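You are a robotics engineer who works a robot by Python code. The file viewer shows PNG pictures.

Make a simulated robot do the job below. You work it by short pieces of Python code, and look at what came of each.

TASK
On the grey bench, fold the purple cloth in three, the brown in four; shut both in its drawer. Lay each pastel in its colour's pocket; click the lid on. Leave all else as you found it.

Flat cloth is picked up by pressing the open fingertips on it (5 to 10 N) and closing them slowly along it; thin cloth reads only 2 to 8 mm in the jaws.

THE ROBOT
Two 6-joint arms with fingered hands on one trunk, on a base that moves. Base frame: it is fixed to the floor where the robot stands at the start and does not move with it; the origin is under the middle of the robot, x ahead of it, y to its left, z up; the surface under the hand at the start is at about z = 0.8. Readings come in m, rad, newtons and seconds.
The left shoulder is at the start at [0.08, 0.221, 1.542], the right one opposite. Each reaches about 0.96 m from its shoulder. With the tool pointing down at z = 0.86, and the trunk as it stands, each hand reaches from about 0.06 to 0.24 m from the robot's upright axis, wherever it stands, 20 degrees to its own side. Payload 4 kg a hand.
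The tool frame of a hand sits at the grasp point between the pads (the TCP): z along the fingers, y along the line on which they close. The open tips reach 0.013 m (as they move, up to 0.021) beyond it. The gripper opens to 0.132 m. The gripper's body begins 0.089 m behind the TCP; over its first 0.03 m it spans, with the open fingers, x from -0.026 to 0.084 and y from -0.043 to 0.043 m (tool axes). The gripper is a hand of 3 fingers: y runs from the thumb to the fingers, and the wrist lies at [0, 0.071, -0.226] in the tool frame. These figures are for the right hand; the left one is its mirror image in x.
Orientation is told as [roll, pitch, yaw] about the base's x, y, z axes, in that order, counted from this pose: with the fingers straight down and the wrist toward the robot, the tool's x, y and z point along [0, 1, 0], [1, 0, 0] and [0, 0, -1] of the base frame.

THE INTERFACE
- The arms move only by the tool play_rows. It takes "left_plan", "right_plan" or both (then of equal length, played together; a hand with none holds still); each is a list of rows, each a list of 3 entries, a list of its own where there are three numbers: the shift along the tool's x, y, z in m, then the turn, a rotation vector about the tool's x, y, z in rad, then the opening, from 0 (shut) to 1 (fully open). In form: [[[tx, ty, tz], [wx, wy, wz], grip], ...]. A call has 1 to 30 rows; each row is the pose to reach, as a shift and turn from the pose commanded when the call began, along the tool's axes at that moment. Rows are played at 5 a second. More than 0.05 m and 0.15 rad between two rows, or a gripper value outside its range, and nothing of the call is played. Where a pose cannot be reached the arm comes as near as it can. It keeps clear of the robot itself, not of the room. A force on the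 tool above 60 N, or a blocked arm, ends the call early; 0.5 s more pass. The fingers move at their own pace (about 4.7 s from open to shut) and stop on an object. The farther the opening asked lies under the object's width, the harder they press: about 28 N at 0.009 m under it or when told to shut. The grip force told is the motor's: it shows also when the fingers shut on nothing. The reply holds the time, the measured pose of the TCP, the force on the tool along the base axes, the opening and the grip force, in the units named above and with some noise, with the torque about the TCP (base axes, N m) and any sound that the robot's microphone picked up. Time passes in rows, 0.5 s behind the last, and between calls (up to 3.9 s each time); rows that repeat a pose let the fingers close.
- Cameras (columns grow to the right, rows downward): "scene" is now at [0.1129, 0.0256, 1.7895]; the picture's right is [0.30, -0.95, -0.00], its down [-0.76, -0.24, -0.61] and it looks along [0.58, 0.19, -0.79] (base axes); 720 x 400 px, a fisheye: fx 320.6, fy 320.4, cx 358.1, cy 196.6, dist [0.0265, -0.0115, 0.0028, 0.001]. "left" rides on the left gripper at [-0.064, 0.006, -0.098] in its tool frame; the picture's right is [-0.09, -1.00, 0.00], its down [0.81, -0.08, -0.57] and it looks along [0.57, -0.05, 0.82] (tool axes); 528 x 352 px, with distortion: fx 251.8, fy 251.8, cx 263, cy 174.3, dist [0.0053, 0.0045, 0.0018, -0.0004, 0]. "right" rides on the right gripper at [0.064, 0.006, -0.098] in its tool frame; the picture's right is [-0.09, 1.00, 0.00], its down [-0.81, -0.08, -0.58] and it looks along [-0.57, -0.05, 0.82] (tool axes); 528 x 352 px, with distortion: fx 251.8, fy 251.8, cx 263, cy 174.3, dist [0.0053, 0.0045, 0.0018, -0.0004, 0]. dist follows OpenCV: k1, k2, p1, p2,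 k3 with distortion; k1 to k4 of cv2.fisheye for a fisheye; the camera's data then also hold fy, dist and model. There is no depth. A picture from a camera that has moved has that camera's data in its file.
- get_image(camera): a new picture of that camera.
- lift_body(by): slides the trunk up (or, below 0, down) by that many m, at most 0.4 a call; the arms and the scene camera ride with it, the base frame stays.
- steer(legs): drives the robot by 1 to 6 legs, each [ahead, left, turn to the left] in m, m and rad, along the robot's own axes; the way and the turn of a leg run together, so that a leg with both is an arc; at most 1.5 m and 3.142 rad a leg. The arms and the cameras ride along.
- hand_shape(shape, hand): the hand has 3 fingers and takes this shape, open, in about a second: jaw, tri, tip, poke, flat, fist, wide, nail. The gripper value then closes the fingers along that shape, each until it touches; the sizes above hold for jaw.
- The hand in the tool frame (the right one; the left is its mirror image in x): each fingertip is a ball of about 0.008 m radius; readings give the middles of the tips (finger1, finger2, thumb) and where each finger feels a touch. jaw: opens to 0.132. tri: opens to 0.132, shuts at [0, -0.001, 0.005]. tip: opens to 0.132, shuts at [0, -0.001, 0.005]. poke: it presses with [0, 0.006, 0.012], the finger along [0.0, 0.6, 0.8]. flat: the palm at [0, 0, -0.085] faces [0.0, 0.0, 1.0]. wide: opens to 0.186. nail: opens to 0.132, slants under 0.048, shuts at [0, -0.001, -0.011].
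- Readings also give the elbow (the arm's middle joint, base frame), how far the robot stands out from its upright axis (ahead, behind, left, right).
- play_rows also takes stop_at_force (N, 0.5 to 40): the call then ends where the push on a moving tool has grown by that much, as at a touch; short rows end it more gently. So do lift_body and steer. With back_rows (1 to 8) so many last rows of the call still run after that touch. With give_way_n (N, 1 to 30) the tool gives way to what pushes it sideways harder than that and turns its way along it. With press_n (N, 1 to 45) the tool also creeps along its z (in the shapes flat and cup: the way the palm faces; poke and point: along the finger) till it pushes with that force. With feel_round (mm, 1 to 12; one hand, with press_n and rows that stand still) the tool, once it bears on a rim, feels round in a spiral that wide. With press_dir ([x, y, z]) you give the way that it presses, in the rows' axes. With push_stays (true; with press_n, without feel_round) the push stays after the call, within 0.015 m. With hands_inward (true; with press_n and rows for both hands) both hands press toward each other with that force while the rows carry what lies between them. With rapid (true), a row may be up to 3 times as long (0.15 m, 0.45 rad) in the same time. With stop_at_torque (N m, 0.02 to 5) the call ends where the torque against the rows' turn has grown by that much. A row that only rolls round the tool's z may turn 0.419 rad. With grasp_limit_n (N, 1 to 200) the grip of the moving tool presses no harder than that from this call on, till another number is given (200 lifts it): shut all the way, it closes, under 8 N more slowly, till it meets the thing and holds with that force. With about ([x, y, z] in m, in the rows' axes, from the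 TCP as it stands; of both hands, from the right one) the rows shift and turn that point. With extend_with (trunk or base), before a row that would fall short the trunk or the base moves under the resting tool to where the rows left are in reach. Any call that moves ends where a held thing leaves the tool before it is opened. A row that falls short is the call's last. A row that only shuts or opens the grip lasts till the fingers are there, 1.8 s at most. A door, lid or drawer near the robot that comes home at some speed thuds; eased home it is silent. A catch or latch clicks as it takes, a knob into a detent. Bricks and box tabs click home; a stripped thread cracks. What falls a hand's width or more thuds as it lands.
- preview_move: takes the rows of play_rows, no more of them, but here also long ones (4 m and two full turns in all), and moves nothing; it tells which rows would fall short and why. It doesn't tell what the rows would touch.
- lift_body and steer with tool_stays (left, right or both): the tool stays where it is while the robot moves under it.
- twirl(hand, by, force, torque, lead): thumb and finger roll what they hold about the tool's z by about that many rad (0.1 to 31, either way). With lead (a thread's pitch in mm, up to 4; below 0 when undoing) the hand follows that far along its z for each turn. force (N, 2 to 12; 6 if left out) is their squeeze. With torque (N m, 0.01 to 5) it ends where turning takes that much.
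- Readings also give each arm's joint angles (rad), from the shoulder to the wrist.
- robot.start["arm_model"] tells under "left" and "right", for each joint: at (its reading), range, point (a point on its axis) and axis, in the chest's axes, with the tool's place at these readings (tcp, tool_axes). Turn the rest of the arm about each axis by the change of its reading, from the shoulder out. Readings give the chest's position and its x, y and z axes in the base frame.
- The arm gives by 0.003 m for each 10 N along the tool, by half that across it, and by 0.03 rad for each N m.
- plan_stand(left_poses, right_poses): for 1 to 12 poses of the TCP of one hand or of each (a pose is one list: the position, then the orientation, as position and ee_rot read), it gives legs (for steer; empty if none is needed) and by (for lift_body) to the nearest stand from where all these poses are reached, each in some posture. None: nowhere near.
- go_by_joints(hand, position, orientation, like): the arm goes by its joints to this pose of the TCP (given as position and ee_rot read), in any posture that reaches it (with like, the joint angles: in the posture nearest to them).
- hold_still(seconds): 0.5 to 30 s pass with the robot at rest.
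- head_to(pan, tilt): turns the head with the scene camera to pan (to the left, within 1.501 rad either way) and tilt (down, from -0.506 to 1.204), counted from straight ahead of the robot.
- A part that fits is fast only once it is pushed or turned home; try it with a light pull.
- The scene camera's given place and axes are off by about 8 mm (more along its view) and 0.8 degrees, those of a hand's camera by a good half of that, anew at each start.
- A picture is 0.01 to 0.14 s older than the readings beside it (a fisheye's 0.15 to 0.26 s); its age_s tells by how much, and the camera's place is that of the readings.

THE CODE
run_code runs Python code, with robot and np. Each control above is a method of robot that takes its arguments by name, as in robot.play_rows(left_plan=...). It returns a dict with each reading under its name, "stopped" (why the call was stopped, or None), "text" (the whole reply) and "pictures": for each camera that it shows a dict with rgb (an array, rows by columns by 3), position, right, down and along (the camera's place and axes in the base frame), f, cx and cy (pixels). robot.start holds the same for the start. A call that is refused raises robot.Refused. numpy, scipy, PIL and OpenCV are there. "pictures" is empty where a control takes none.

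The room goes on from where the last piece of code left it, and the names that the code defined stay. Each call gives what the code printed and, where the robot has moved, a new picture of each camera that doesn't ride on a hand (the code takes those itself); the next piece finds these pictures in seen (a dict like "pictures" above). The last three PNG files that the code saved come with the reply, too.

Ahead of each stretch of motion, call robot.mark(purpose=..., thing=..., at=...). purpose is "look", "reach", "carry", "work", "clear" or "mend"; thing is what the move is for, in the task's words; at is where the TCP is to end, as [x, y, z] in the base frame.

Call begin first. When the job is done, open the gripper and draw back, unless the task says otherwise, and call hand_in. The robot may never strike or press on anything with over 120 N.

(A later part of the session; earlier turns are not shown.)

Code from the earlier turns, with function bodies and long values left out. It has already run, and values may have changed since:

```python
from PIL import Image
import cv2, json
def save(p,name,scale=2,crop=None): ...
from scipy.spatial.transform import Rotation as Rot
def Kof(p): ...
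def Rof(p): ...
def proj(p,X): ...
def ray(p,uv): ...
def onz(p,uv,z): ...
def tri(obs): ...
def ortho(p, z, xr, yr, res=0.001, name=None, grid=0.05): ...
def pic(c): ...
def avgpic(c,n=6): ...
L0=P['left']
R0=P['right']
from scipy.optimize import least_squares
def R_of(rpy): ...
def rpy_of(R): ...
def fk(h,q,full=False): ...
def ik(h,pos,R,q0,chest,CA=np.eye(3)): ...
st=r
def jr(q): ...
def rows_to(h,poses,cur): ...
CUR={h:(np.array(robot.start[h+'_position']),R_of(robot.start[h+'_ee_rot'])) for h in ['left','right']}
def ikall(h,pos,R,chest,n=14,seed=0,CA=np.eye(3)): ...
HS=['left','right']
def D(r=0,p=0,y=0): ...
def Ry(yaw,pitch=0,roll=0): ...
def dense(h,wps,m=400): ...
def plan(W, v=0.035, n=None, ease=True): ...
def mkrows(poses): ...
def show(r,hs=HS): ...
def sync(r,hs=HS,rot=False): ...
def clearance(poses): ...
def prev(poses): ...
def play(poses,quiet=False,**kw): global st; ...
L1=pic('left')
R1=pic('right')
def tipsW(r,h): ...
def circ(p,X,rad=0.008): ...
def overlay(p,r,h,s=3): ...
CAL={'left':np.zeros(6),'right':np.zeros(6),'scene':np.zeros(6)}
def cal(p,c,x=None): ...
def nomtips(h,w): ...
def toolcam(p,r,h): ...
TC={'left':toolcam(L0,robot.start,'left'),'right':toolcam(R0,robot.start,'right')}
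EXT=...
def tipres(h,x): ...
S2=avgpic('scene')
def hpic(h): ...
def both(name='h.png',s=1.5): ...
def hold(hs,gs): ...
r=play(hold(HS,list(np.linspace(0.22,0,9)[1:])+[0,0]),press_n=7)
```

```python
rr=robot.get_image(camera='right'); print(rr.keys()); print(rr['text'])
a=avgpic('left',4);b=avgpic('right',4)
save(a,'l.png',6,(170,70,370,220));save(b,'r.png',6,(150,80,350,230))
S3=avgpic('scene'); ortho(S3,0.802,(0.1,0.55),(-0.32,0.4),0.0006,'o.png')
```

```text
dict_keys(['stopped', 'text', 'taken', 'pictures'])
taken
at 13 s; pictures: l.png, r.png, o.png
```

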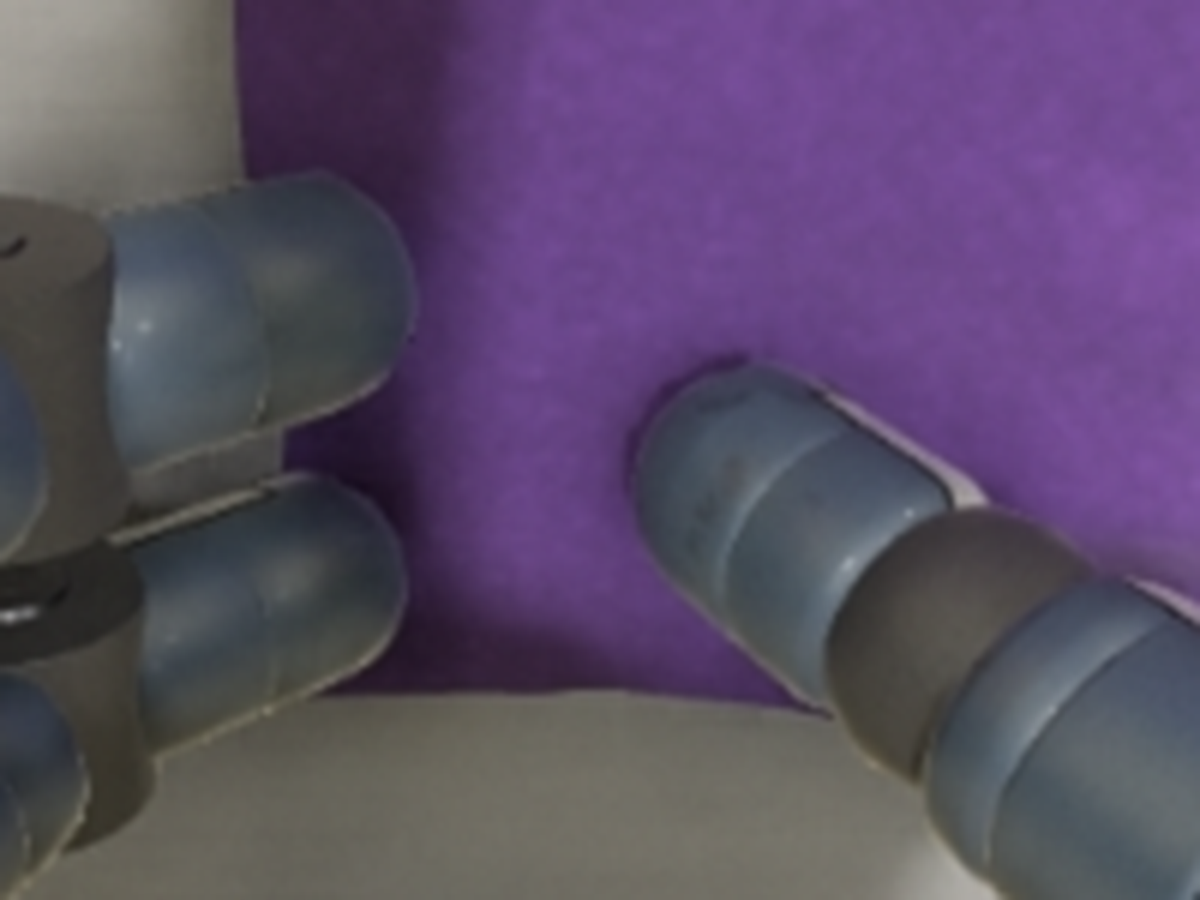

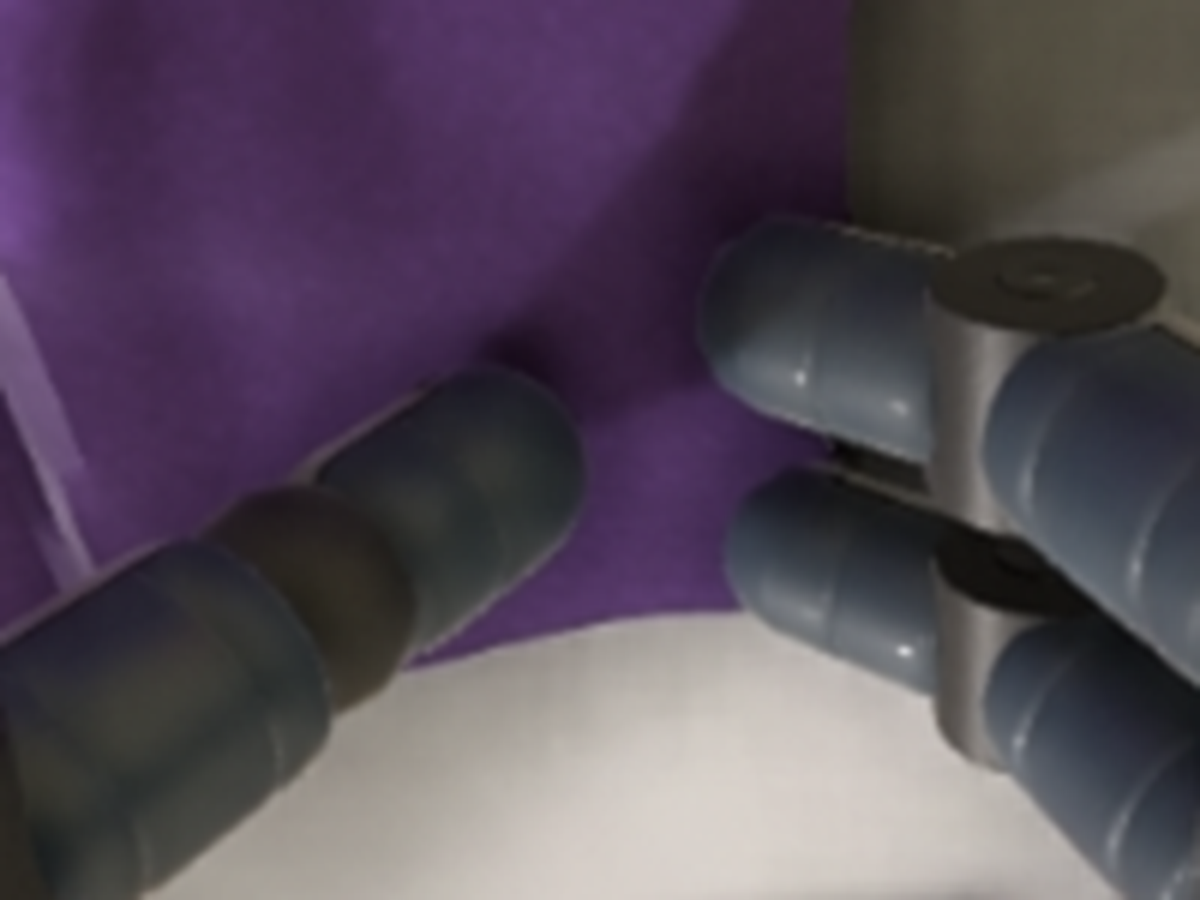

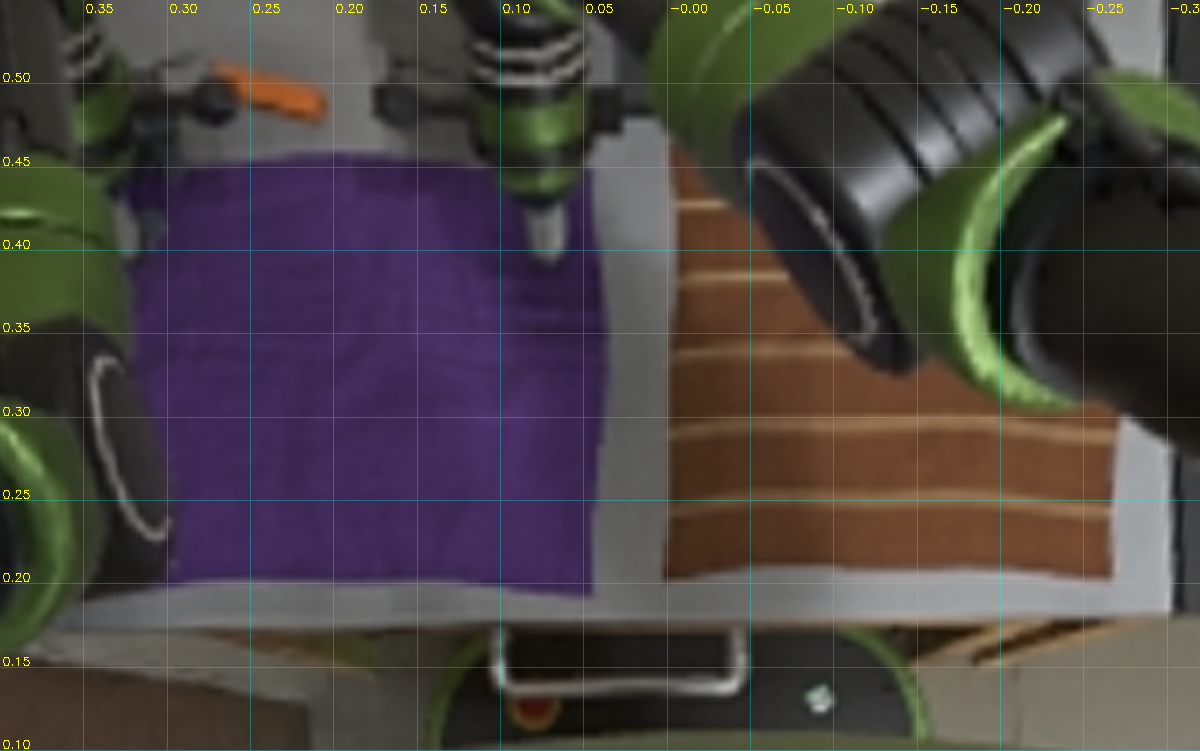

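```python
r=play({'left':[(CUR['left'][0],CUR['left'][1],g) for g in [0.07,0.035,0,0,0]],'right':[(CUR['right'][0],CUR['right'][1],g) for g in [0.02,0,0,0,0]]},press_n=7)
print(r['left_fingertips'],r['right_fingertips'])
a,b=both()
```

```text
t 14.4 stopped stopped in row 1 (left hand): the held thing left the tool; the commanded pose is now the measured one trunk [-0.794, 0.046]
  left [0.4374, 0.3105, 0.8138] [ 0.   0.  -0.1] F [-0.3, -0.8, 5.6] w 0.0097 gf 0.0 q [0.21 0.23 1.02 -0.14 -1.93 -0.21]
  right [0.433, 0.0711, 0.8148] [-0.2  0.1 -0.1] F [0.2, -0.4, -0.2] w 0.0043 gf 22.0 q [-0.60 0.59 0.43 0.37 -1.62 0.51]
  > left joints allow a turn about the tool's z of: [2.793, -3.316]
  > right joints allow a turn about the tool's z of: [2.269, -0.175]
  > stopped in row 1 (left hand): the held thing left the tool; the commanded pose is now the measured one
[[-0.0123, 0.0104, 0.005], [0.0127, 0.0101, 0.0037], [0.0006, -0.0108, 0.0034]] [[0.0121, 0.004, 0.0022], [-0.0117, 0.0038, 0.0019], [0.0003, -0.0016, -0.001]]
at 15 s; pictures: scene, h.png
```

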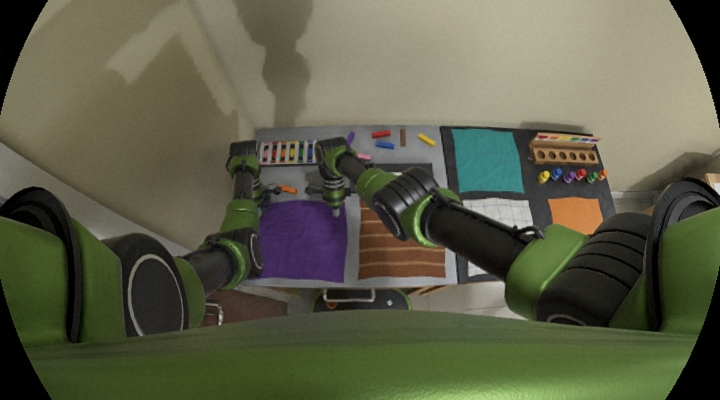

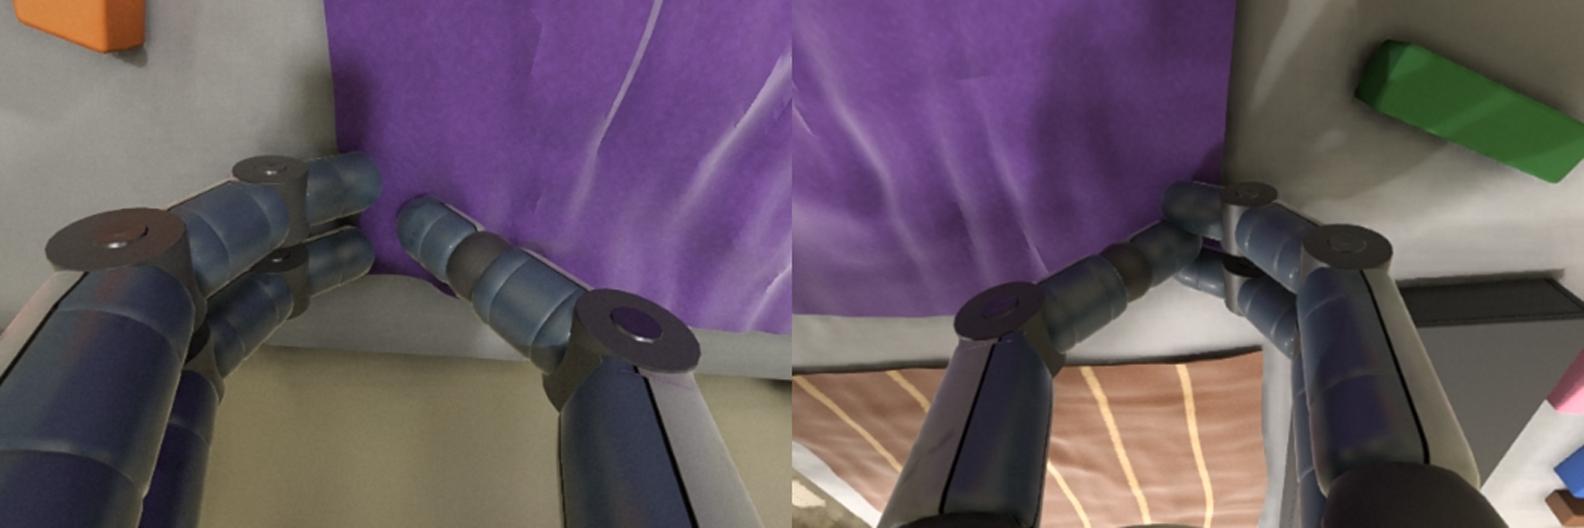

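```python
r=play({'left':[(CUR['left'][0],CUR['left'][1],g) for g in [0,0,0]]},press_n=7)
show(r,['right'])
print(r['left_fingertips'],r['right_fingertips'])
a,b=both()
```

```text
t 16.2 stopped None trunk [-0.794, 0.046]
  left [0.4366, 0.3101, 0.8132] [-0.1  0.  -0.1] F [0.9, 0.1, 1.9] w 0.0 gf 27.7 q [0.21 0.23 1.02 -0.14 -1.93 -0.21]
  > left_mean force: [0.9, -0.18, 2.69]
  > right_mean force: [0.43, -0.52, 1.18]
  > left joints allow a turn about the tool's z of: [2.793, -3.316]
t 16.2 stopped None trunk [-0.794, 0.046]
  right [0.4333, 0.0712, 0.815] [-0.2  0.2 -0.1] F [0.8, -0.4, 1.0] w 0.0025 gf 0.0 q [-0.60 0.59 0.43 0.37 -1.62 0.51]
  > left_mean force: [0.9, -0.18, 2.69]
  > right_mean force: [0.43, -0.52, 1.18]
  > left joints allow a turn about the tool's z of: [2.793, -3.316]
[[-0.0118, -0.0021, 0.002], [0.011, -0.0014, 0.0036], [0.0008, 0.0011, 0.001]] [[0.0123, 0.0092, 0.0052], [-0.0115, 0.008, 0.0054], [0.0006, -0.0098, 0.004]]
at 17 s; pictures: scene, h.png
```

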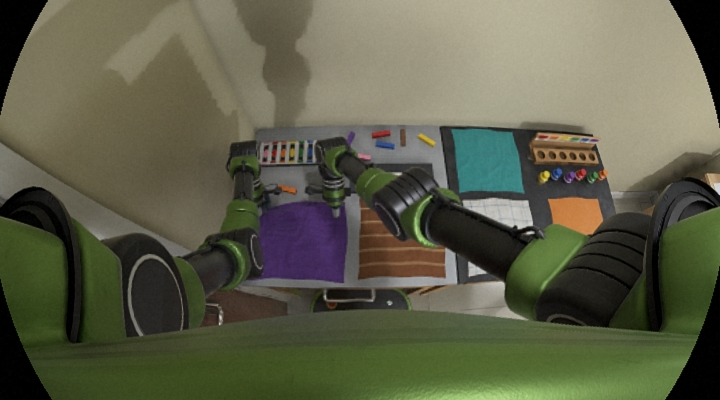

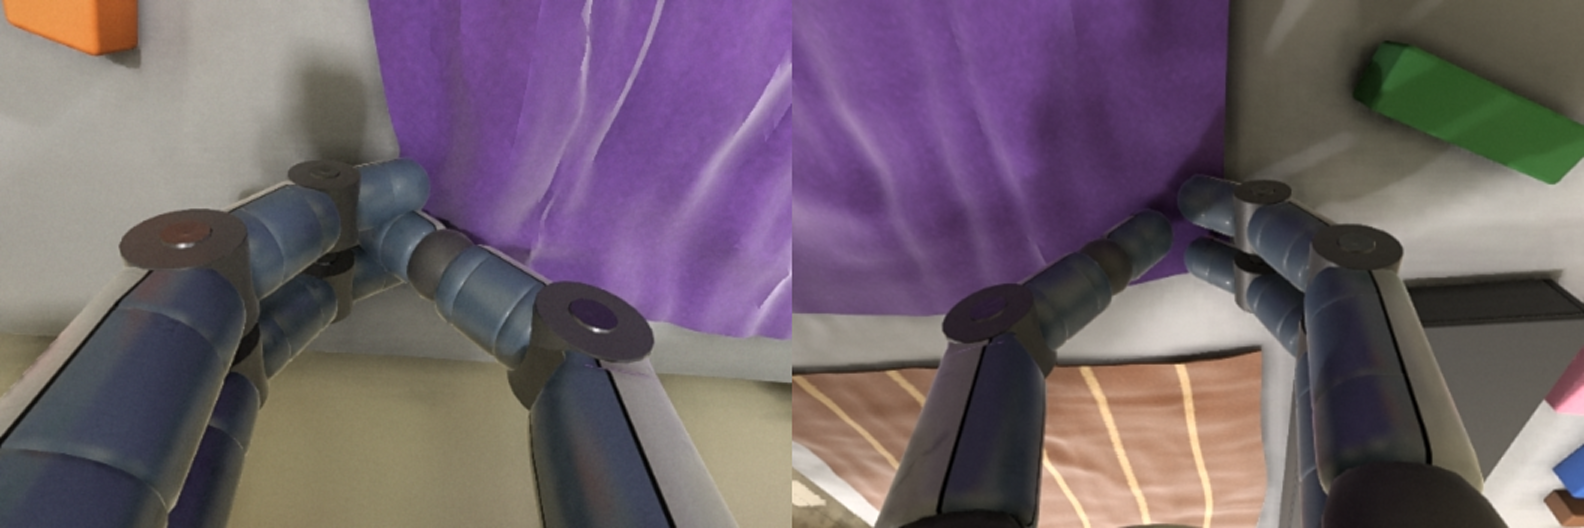

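```python
sync(st)
robot.mark(purpose='work',thing='purple cloth',at=[0.432,0.31,0.835])
pl={h:[(CUR[h][0]+np.array([-0.004*k,0,0.021*k]),CUR[h][1],0.0) for k in [0,0,0.2,0.5,0.8,1]] for h in HS}
r=play(pl)
print(r['left_fingertips'],r['right_fingertips'])
a,b=both()
```

```text
t 19.7 stopped None trunk [-0.794, 0.046]
  left [0.4322, 0.3108, 0.8335] [-0.1  0.  -0.1] F [0.2, 0.1, -0.9] w 0.0 gf 2.8 q [0.21 0.19 1.14 -0.15 -2.00 -0.23]
  right [0.4283, 0.0712, 0.8357] [-0.2  0.2 -0.1] F [0.9, -1.0, -0.2] w 0.0 gf 3.0 q [-0.61 0.48 0.70 0.38 -1.77 0.57]
  > left joints allow a turn about the tool's z of: [2.793, -3.316]
  > right joints allow a turn about the tool's z of: [2.269, -3.665]
[[-0.0118, 0.0027, 0.0055], [0.0122, 0.0024, 0.005], [0.0001, -0.0013, 0.0021]] [[0.0109, 0.0025, 0.0049], [-0.0122, 0.0005, 0.0041], [0.0007, -0.0016, 0.0021]]
at 20 s; pictures: scene, h.png
```

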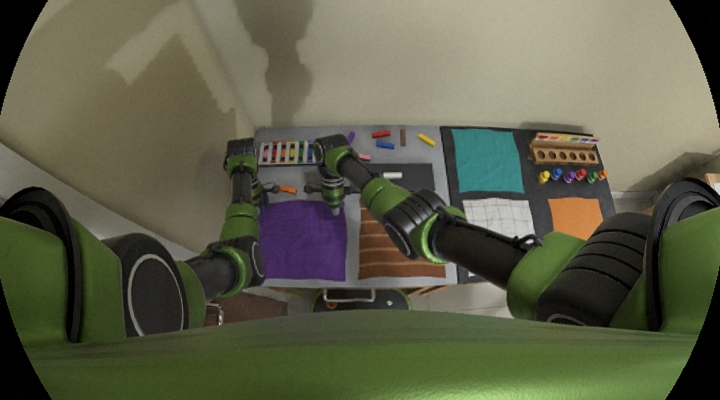

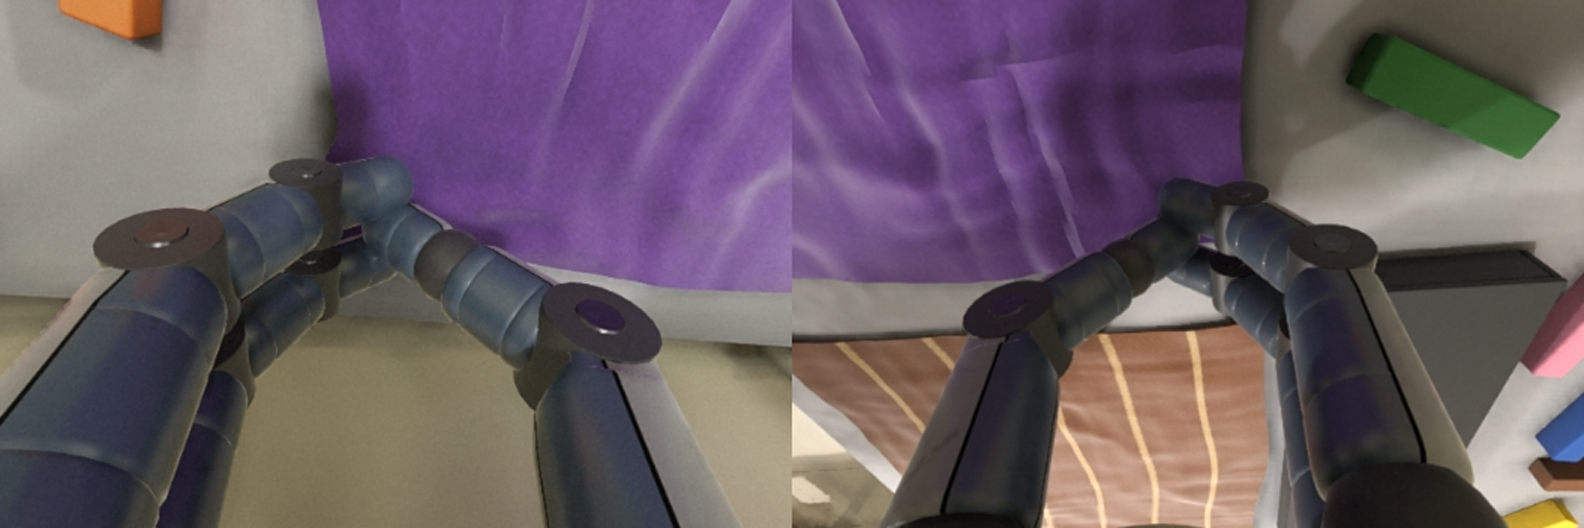

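```python
a=cal(avgpic('left',5),'left');b=cal(avgpic('right',5),'right')
def enh(im):
    g=im.astype(float).mean(2); bl=cv2.GaussianBlur(g,(0,0),25); return np.clip(128+(g/np.maximum(bl,1)-1)*500,0,255).astype(np.uint8)
oa=ortho(a,0.802,(0.27,0.49),(0.2,0.38),0.0003,'a.png',0.02);ob=ortho(b,0.802,(0.27,0.49),(0.0,0.18),0.0003,'b.png',0.02)
Image.fromarray(np.hstack([np.array(Image.open('a.png')),np.array(Image.open('b.png'))])).save('o.png')
Image.fromarray(np.hstack([enh(oa),enh(ob)])).save('e.png')
S3=avgpic('scene'); ortho(S3,0.802,(0.1,0.55),(-0.32,0.4),0.0006,'s.png')
```

```text
at 20 s; pictures: o.png, e.png, s.png
```

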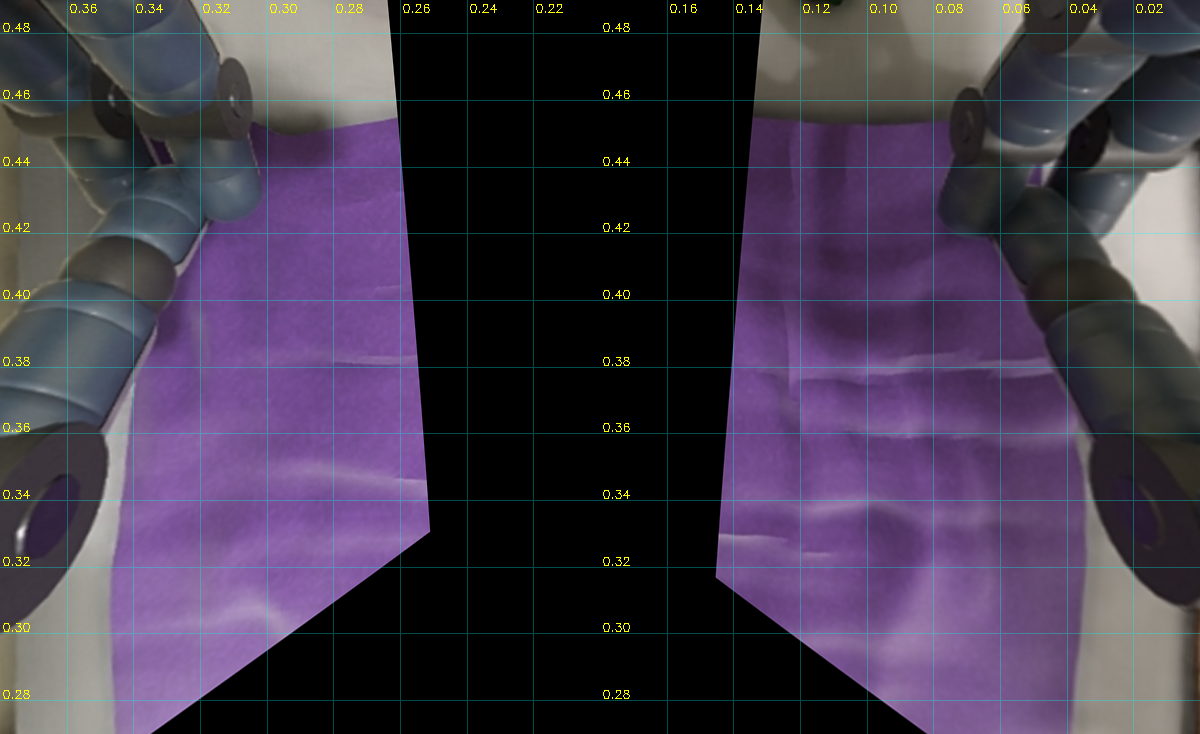

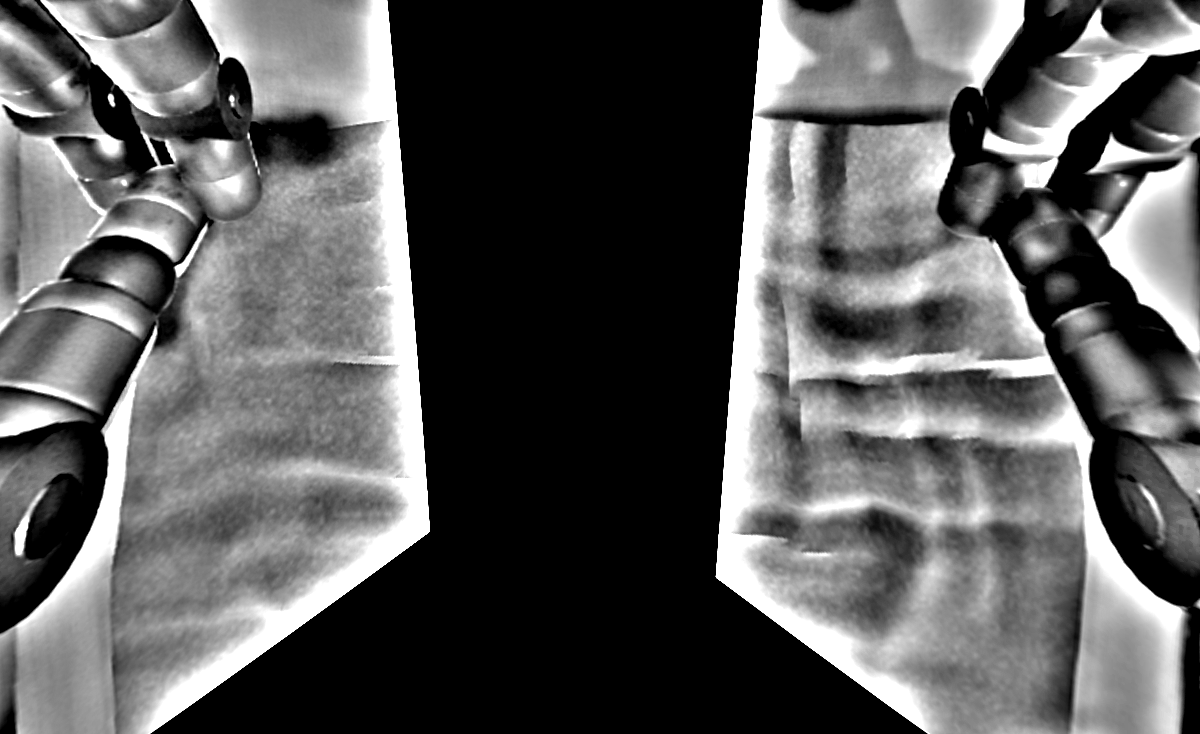

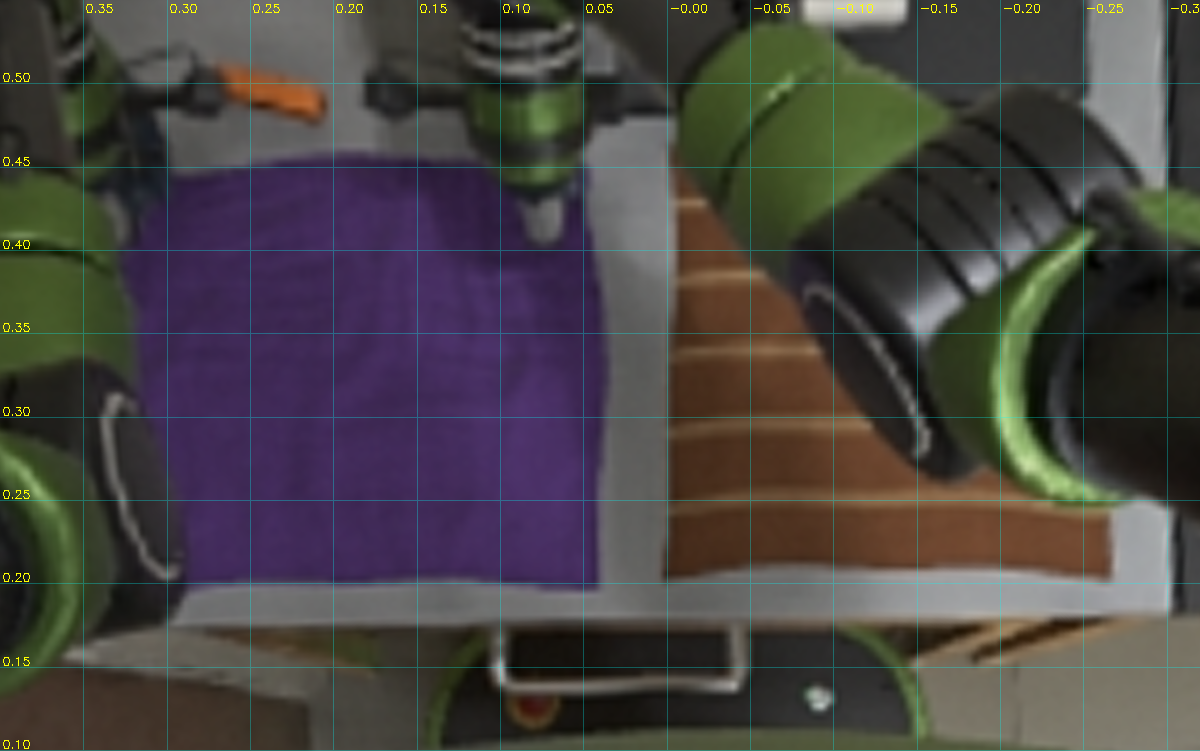

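```python
for x,z,p in [(0.24,0.828,-30),(0.20,0.85,-30),(0.20,0.85,-20),(0.24,0.828,-40),(0.18,0.84,-40)]:
    pl=plan({'left':[([0.33,0.305,0.84],Ry(0,-15),0.),([x,0.305,z],Ry(0,p),0.)],'right':[([0.33,0.08,0.84],Ry(0,-15),0.),([x,0.08,z],Ry(0,p),0.)]})
    print(x,z,p); prev(pl)
c=np.array(st['chest position']);CA=np.array(st['chest axes'])
for bx in [0,-0.04]:
 for dz in [0.01,0.025]:
  for h,y in [('left',0.305),('right',0.08)]:
   for x in [0.376,0.333]:
    q,e=ik(h,[x,y,0.815],Ry(0,-1),st[h+'_joint angles'],c+[bx,0,dz],CA); print(bx,dz,h,x,e.round(4),jr(q))
```

```text
0.24 0.828 -30
 clear left maxy 0.364 maxx 0.539 ikerr 0.0000 |j5| 2.00 |j6| 0.62 [0.65 -0.58 1.81 -0.11 -1.38 -0.62]
 clear right maxy 0.170 maxx 0.536 ikerr 0.0000 |j5| 1.78 |j6| 1.19 [-1.22 -0.12 1.49 0.17 -1.43 1.19]
7 rows: left hand would fall short: row 5, 6, 7 (row 5: the arm would meet the robot's body; short by 0.006 m and 0.017 rad; no clear posture reaches the last pose from here; it does with the base 0.1 m ahead and 0.0 to the left; it does with the tool turned by [0.227, 0.0, 0.14] rad about the base axes; with extend_with the robot looks for a place from which the rows are in reach)
0.2 0.85 -30
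 clear left maxy 0.364 maxx 0.544 ikerr 0.0000 |j5| 2.00 |j6| 0.84 [0.88 -0.67 1.92 -0.14 -1.36 -0.84]
 clear right maxy 0.170 maxx 0.541 ikerr 0.0000 |j5| 1.78 |j6| 1.32 [-1.34 -0.17 1.60 0.17 -1.47 1.32]
9 rows: left hand would fall short: row 6, 7, 8, 9 (row 6: the arm would meet the robot's body; short by 0.018 m and 0.035 rad; no clear posture reaches the last pose from here; it does with the base 0.1 m ahead and 0.0 to the left; it does with the tool turned by [0.0, -0.262, 0.0] rad about the base axes; with extend_with the robot looks for a place from which the rows are in reach)
0.2 0.85 -20
 clear left maxy 0.364 maxx 0.544 ikerr 0.0000 |j5| 2.00 |j6| 0.62 [0.65 -0.60 1.91 -0.21 -1.59 -0.62]
 clear right maxy 0.170 maxx 0.541 ikerr 0.0000 |j5| 1.78 |j6| 1.20 [-1.22 -0.14 1.59 0.33 -1.57 1.20]
9 rows: left hand would fall short: row 6, 7, 8, 9 (row 6: the arm would meet the robot's body; short by 0.005 m and 0.0 rad; no clear posture reaches the last pose from here; it does with the base 0.1 m ahead and 0.0 to the left; it does with the tool turned by [0.244, 0.0, 0.087] rad about the base axes; with extend_with the robot looks for a place from which the rows are in reach)
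0.24 0.828 -40
 clear left maxy 0.364 maxx 0.542 ikerr 0.0000 |j5| 2.00 |j6| 0.87 [0.87 -0.63 1.79 -0.00 -1.16 -0.87]
 clear right maxy 0.170 maxx 0.539 ikerr 0.0000 |j5| 1.78 |j6| 1.34 [-1.34 -0.14 1.47 0.00 -1.33 1.34]
9 rows: left hand would fall short: row 6, 7, 8, 9 (row 6: the arm would meet the robot's body; short by 0.018 m and 0.07 rad; no clear posture reaches the last pose from here; it does with the base 0.1 m ahead and 0.0 to the left; it does with the tool turned by [0.0, -0.262, 0.0] rad about the base axes; with extend_with the robot looks for a place from which the rows are in reach)
0.18 0.84 -40
 clear left maxy 0.364 maxx 0.546 ikerr 0.0000 |j5| 2.00 |j6| 1.45 [1.45 -0.70 1.86 -0.00 -1.15 -1.45]
 clear right maxy 0.170 maxx 0.543 ikerr 0.0000 |j5| 1.78 |j6| 1.54 [-1.54 -0.17 1.53 0.00 -1.36 1.54]
10 rows: left hand would fall short: row 6, 7, 8, 9, 10 (row 6: the arm would meet the robot's body; short by 0.016 m and 0.052 rad; another posture of the arm reaches the last pose; with extend_with the robot looks for a place from which the rows are in reach)
0 0.01 left 0.376 0.0 [0.23 0.05 1.22 -0.15 -1.93 -0.23]
0 0.01 left 0.333 0.0 [0.26 -0.06 1.35 -0.17 -1.94 -0.26]
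0 0.01 right 0.376 0.0 [-0.69 0.39 0.75 0.42 -1.69 0.62]
0 0.01 right 0.333 0.0 [-0.75 0.26 0.94 0.45 -1.72 0.70]
0 0.025 left 0.376 0.0 [0.23 0.07 1.14 -0.15 -1.88 -0.22]
0 0.025 left 0.333 0.0 [0.26 -0.04 1.28 -0.17 -1.89 -0.25]
0 0.025 right 0.376 0.0 [-0.69 0.44 0.62 0.41 -1.61 0.59]
0 0.025 right 0.333 0.0 [-0.75 0.29 0.85 0.45 -1.66 0.67]
-0.04 0.01 left 0.376 0.0 [0.20 0.17 1.07 -0.14 -1.91 -0.20]
-0.04 0.01 left 0.333 0.0 [0.23 0.04 1.23 -0.15 -1.94 -0.23]
-0.04 0.01 right 0.376 0.0 [-0.64 0.57 0.43 0.39 -1.58 0.53]
-0.04 0.01 right 0.333 0.0 [-0.69 0.38 0.77 0.42 -1.69 0.63]
-0.04 0.025 left 0.376 0.0 [0.20 0.20 0.99 -0.13 -1.85 -0.20]
-0.04 0.025 left 0.333 0.0 [0.23 0.07 1.15 -0.15 -1.88 -0.22]
-0.04 0.025 right 0.376 0.0046 [-0.64 0.66 0.21 0.39 -1.44 0.47]
-0.04 0.025 right 0.333 0.0 [-0.69 0.42 0.64 0.42 -1.62 0.59]
at 20 s; pictures: scene
```

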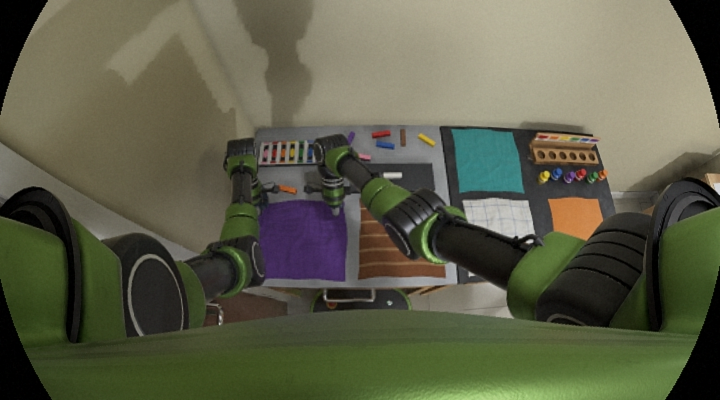

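```python
robot.mark(purpose='mend',thing='purple cloth',at=[0.376,0.305,0.815])
st=robot.lift_body(by=0.015); sync(st)
pl=plan({'left':[([0.40,0.307,0.836],Ry(0,-2),0.45),([0.376,0.305,0.822],Ry(0,-1),0.65)],'right':[([0.40,0.076,0.836],Ry(0,-2),0.45),([0.376,0.08,0.822],Ry(0,-1),0.65)]},n=16)
r=play(pl)
r=play(hold(HS,[0.65]*7),press_n=9)
print(r['left_fingertips'],r['right_fingertips'],r['left_torque'],r['right_torque'])
a,b=both()
```

```text
t 24.6 stopped None trunk [-0.809, 0.031]
  left [0.3757, 0.3044, 0.8227] [-0.3 -1.3 -0.1] F [0.8, -0.4, -0.1] w 0.0864 gf 0.0 q [0.23 0.04 1.25 -0.15 -1.95 -0.24]
  right [0.3755, 0.0796, 0.8227] [-0.2 -0.8 -0.1] F [0.4, -0.6, 0.3] w 0.0868 gf 0.1 q [-0.69 0.37 0.80 0.42 -1.71 0.64]
  > left joints allow a turn about the tool's z of: [2.793, -3.316]
  > right joints allow a turn about the tool's z of: [2.269, -3.84]
t 26.4 stopped None trunk [-0.809, 0.031]
  left [0.3764, 0.3047, 0.8143] [ 0.2 -0.6 -0.2] F [1.2, 0.3, 8.1] w 0.086 gf 0.0 q [0.22 0.06 1.19 -0.15 -1.92 -0.23]
  right [0.3762, 0.0796, 0.8139] [-0.2 -0.6  0. ] F [-0.4, -1.8, 8.7] w 0.085 gf 0.0 q [-0.69 0.40 0.71 0.41 -1.67 0.61]
  > left_mean force: [1.21, -0.01, 4.63]
  > right_mean force: [0.04, -1.07, 4.84]
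  > left joints allow a turn about the tool's z of: [2.618, -3.316]
  > right joints allow a turn about the tool's z of: [2.269, -3.84]
[[-0.0118, 0.0513, 0.0042], [0.012, 0.0503, 0.0037], [0.0002, -0.0522, 0.0042]] [[0.0124, 0.0509, 0.004], [-0.0119, 0.0514, 0.0048], [0.0008, -0.052, 0.0041]] [0.08, 0.42, -0.04] [0.09, 0.17, 0.04]
at 26 s; pictures: scene, h.png
```

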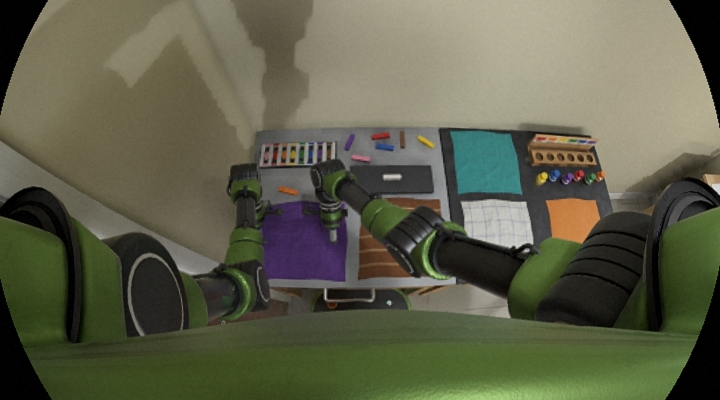

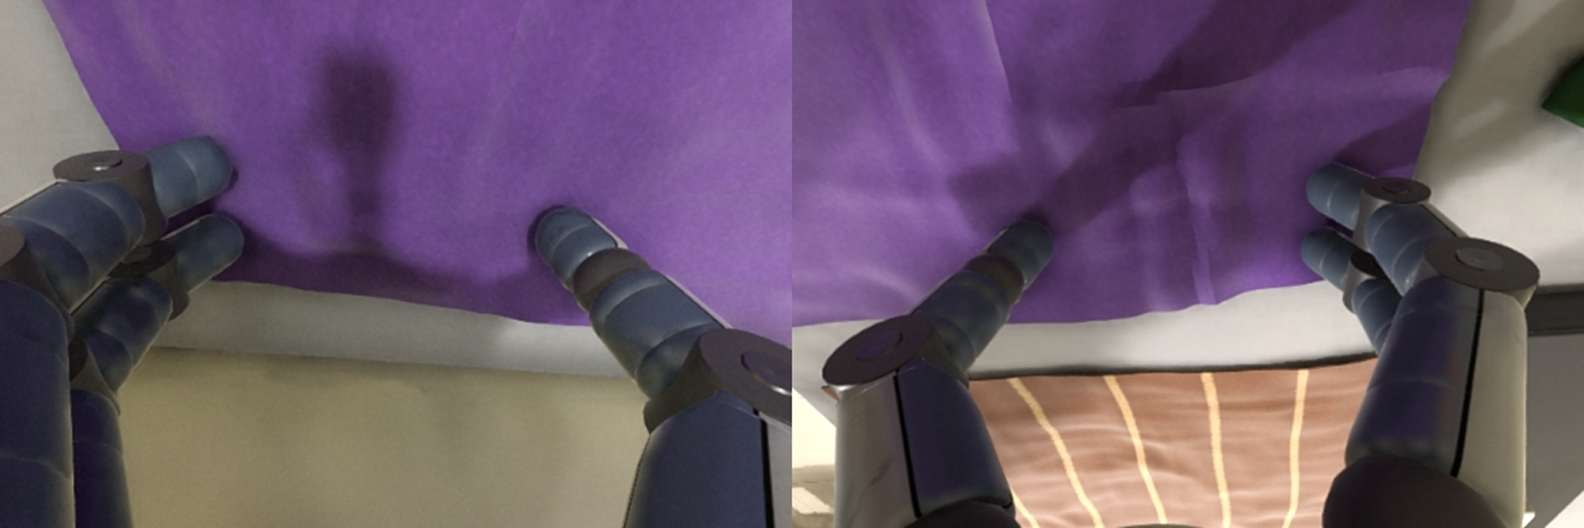

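```python
def close_rows(hs,g0,g1,n,anchor=-1,Rs=None,pre=0,post=2):
    # anchor -1: thumb stays, +1: fingers stay, 0: middle stays
    out={}
    for h in hs:
        R=Rs[h] if Rs else CUR[h][1]; y=R[:,1].copy(); y[2]=0; y/=np.linalg.norm(y)
        g_0=g0[h] if isinstance(g0,dict) else g0
        gs=[g_0]*pre+list(np.linspace(g_0,g1,n+1)[1:])+[g1]*post
        out[h]=[(CUR[h][0]+anchor*y*(g_0-g)*0.066,R,g) for g in gs]
    return out
robot.mark(purpose='work',thing='purple cloth',at=[0.333,0.305,0.815])
r=play(close_rows(HS,0.65,0.3,12,-1,{'left':Ry(0,0),'right':Ry(0,-0.6)},pre=2,post=0),press_n=9)
print(r['left_fingertips'],r['right_fingertips'],r['left_torque'],r['right_torque'])
a,b=both()
```

```text
t 29.8 stopped None trunk [-0.809, 0.031]
  left [0.3543, 0.3043, 0.8146] [ 0.2 -0.1 -0.2] F [0.5, -0.5, 12.2] w 0.0446 gf 2.8 q [0.24 0.01 1.25 -0.17 -1.94 -0.24]
  right [0.354, 0.0808, 0.8148] [-0.1 -0.5  0.1] F [1.7, 0.0, 13.6] w 0.0421 gf 0.1 q [-0.72 0.34 0.82 0.44 -1.69 0.65]
  > left joints allow a turn about the tool's z of: [2.618, -3.316]
  > right joints allow a turn about the tool's z of: [2.094, -3.84]
[[-0.0111, 0.0301, 0.0047], [0.0123, 0.0298, 0.0052], [0.0005, -0.0308, 0.004]] [[0.0118, 0.03, 0.0066], [-0.0117, 0.0298, 0.0056], [-0.0009, -0.0292, 0.0038]] [0.02, 0.14, -0.02] [0.0, 0.26, 0.01]
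at 30 s; pictures: scene, h.png
```

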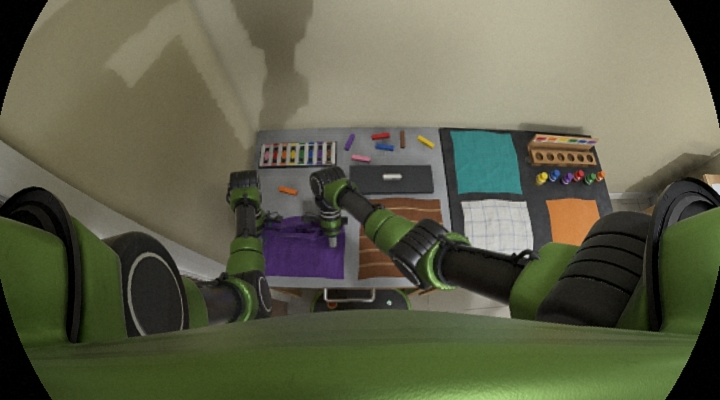

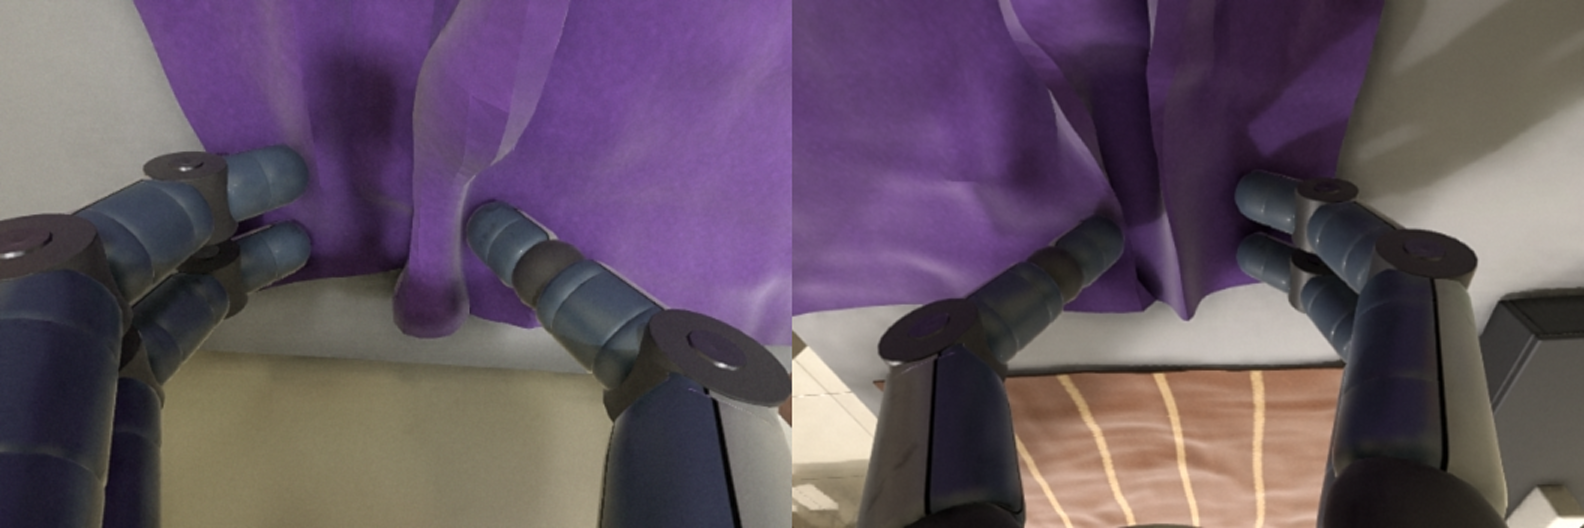

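```python
r=play(close_rows(HS,0.3,0.0,10,-1,post=3),press_n=8)
print(r['left_fingertips'],r['right_fingertips'],r['left_torque'],r['right_torque'])
a,b=both()
S3=avgpic('scene'); ortho(S3,0.802,(0.1,0.55),(-0.32,0.4),0.0006,'s.png')
```

```text
t 33.5 stopped None trunk [-0.809, 0.031]
  left [0.3344, 0.3046, 0.8121] [ 0.2 -0.2 -0.2] F [2.8, -1.6, 9.6] w 0.0126 gf 27.7 q [0.25 -0.05 1.31 -0.17 -1.93 -0.26]
  right [0.3345, 0.0804, 0.8112] [ 0.  -0.8  0. ] F [2.5, -0.1, 8.7] w 0.0122 gf 28.1 q [-0.75 0.28 0.89 0.45 -1.69 0.69]
  > left_mean force: [2.87, -1.09, 8.89]
  > right_mean force: [2.59, -0.23, 8.76]
  > left joints allow a turn about the tool's z of: [2.618, -3.316]
  > right joints allow a turn about the tool's z of: [2.094, -3.84]
[[-0.0119, 0.0093, 0.0021], [0.0118, 0.01, 0.0029], [-0.0008, -0.0048, -0.0005]] [[0.0118, 0.0087, 0.0016], [-0.0117, 0.0086, 0.0016], [0.0, -0.0033, -0.0016]] [0.14, 0.09, -0.03] [0.11, 0.05, -0.01]
at 34 s; pictures: scene, h.png, s.png
```

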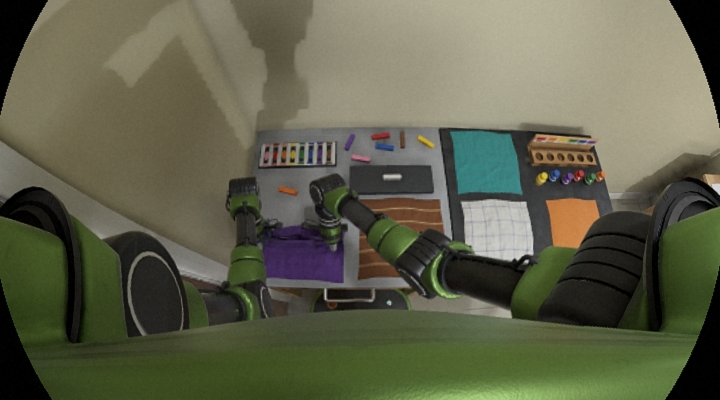

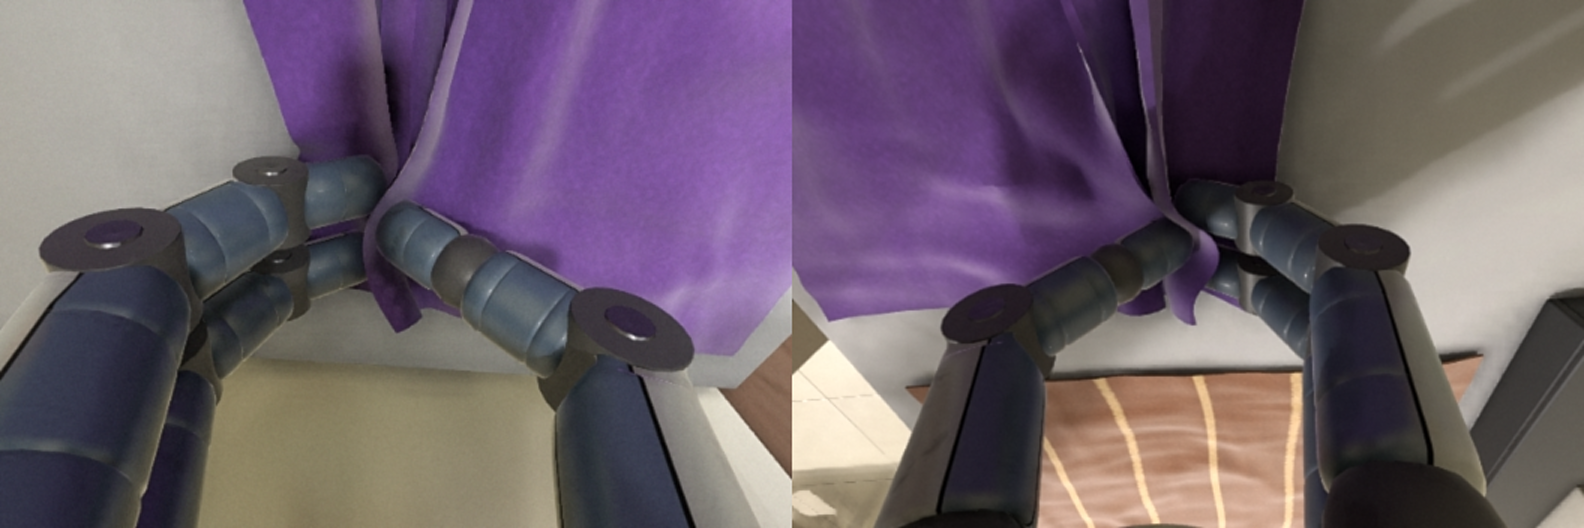

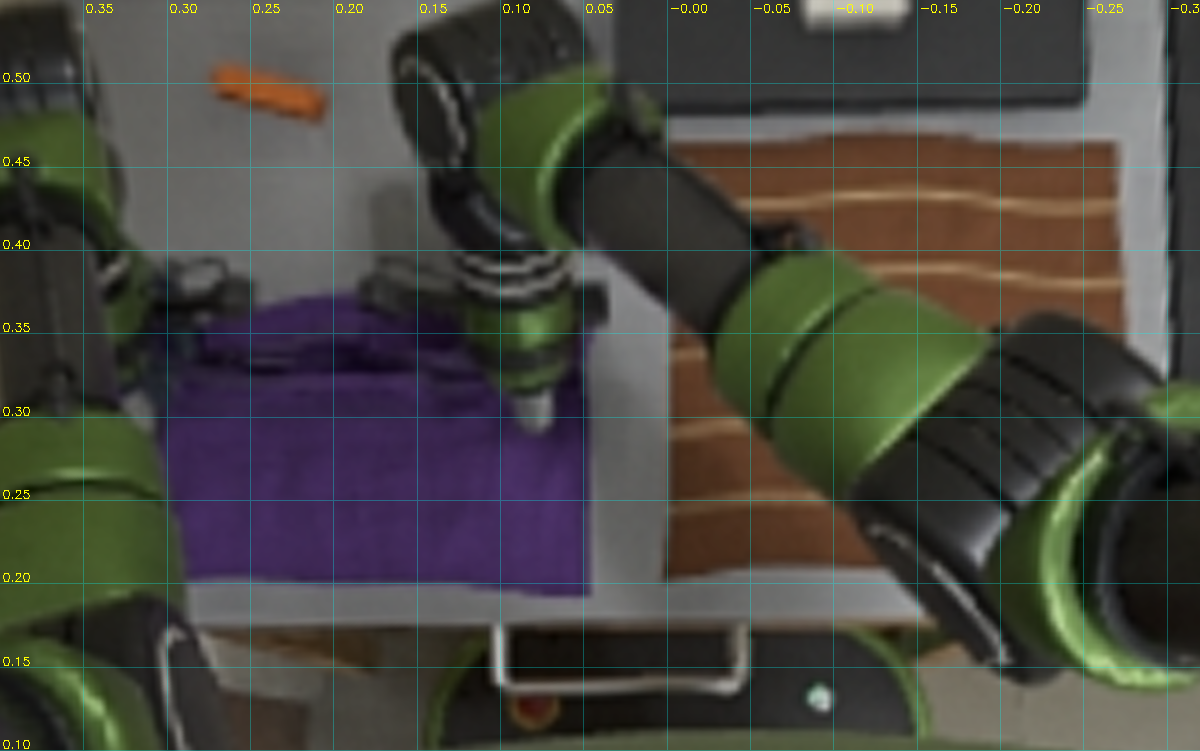

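```python
robot.mark(purpose='mend',thing='purple cloth',at=[0.38,0.305,0.815])
CUR['left']=(CUR['left'][0],Ry(0,0));CUR['right']=(CUR['right'][0],Ry(0,-0.3))
pl=close_rows(HS,0.04,0.70,20,-1,post=1)
for h in HS: pl[h]=[(p+[0,0,0.002],R,g) for p,R,g in pl[h]]
r=play(pl,press_n=7)
print(r['left_fingertips'],r['right_fingertips'],r['left_torque'],r['right_torque'])
a,b=both()
S3=avgpic('scene'); ortho(S3,0.802,(0.1,0.55),(-0.32,0.4),0.0006,'s.png')
```

```text
t 38.3 stopped None trunk [-0.809, 0.031]
  left [0.3766, 0.3051, 0.814] [ 0.1 -0.3 -0.3] F [-0.8, -1.2, 5.8] w 0.0943 gf 8.0 q [0.22 0.06 1.19 -0.15 -1.92 -0.23]
  right [0.3765, 0.0801, 0.8138] [-0.1  0.   0. ] F [0.9, -0.8, 6.3] w 0.095 gf 0.0 q [-0.69 0.41 0.69 0.42 -1.67 0.61]
  > left joints allow a turn about the tool's z of: [2.793, -3.316]
  > right joints allow a turn about the tool's z of: [2.269, -3.84]
[[-0.0118, 0.0539, 0.0054], [0.0113, 0.055, 0.0057], [-0.0002, -0.0567, 0.0044]] [[0.0118, 0.0551, 0.0052], [-0.0121, 0.0553, 0.0049], [-0.0001, -0.0564, 0.0043]] [0.05, -0.25, -0.07] [0.07, 0.31, -0.01]
at 38 s; pictures: scene, h.png, s.png
```

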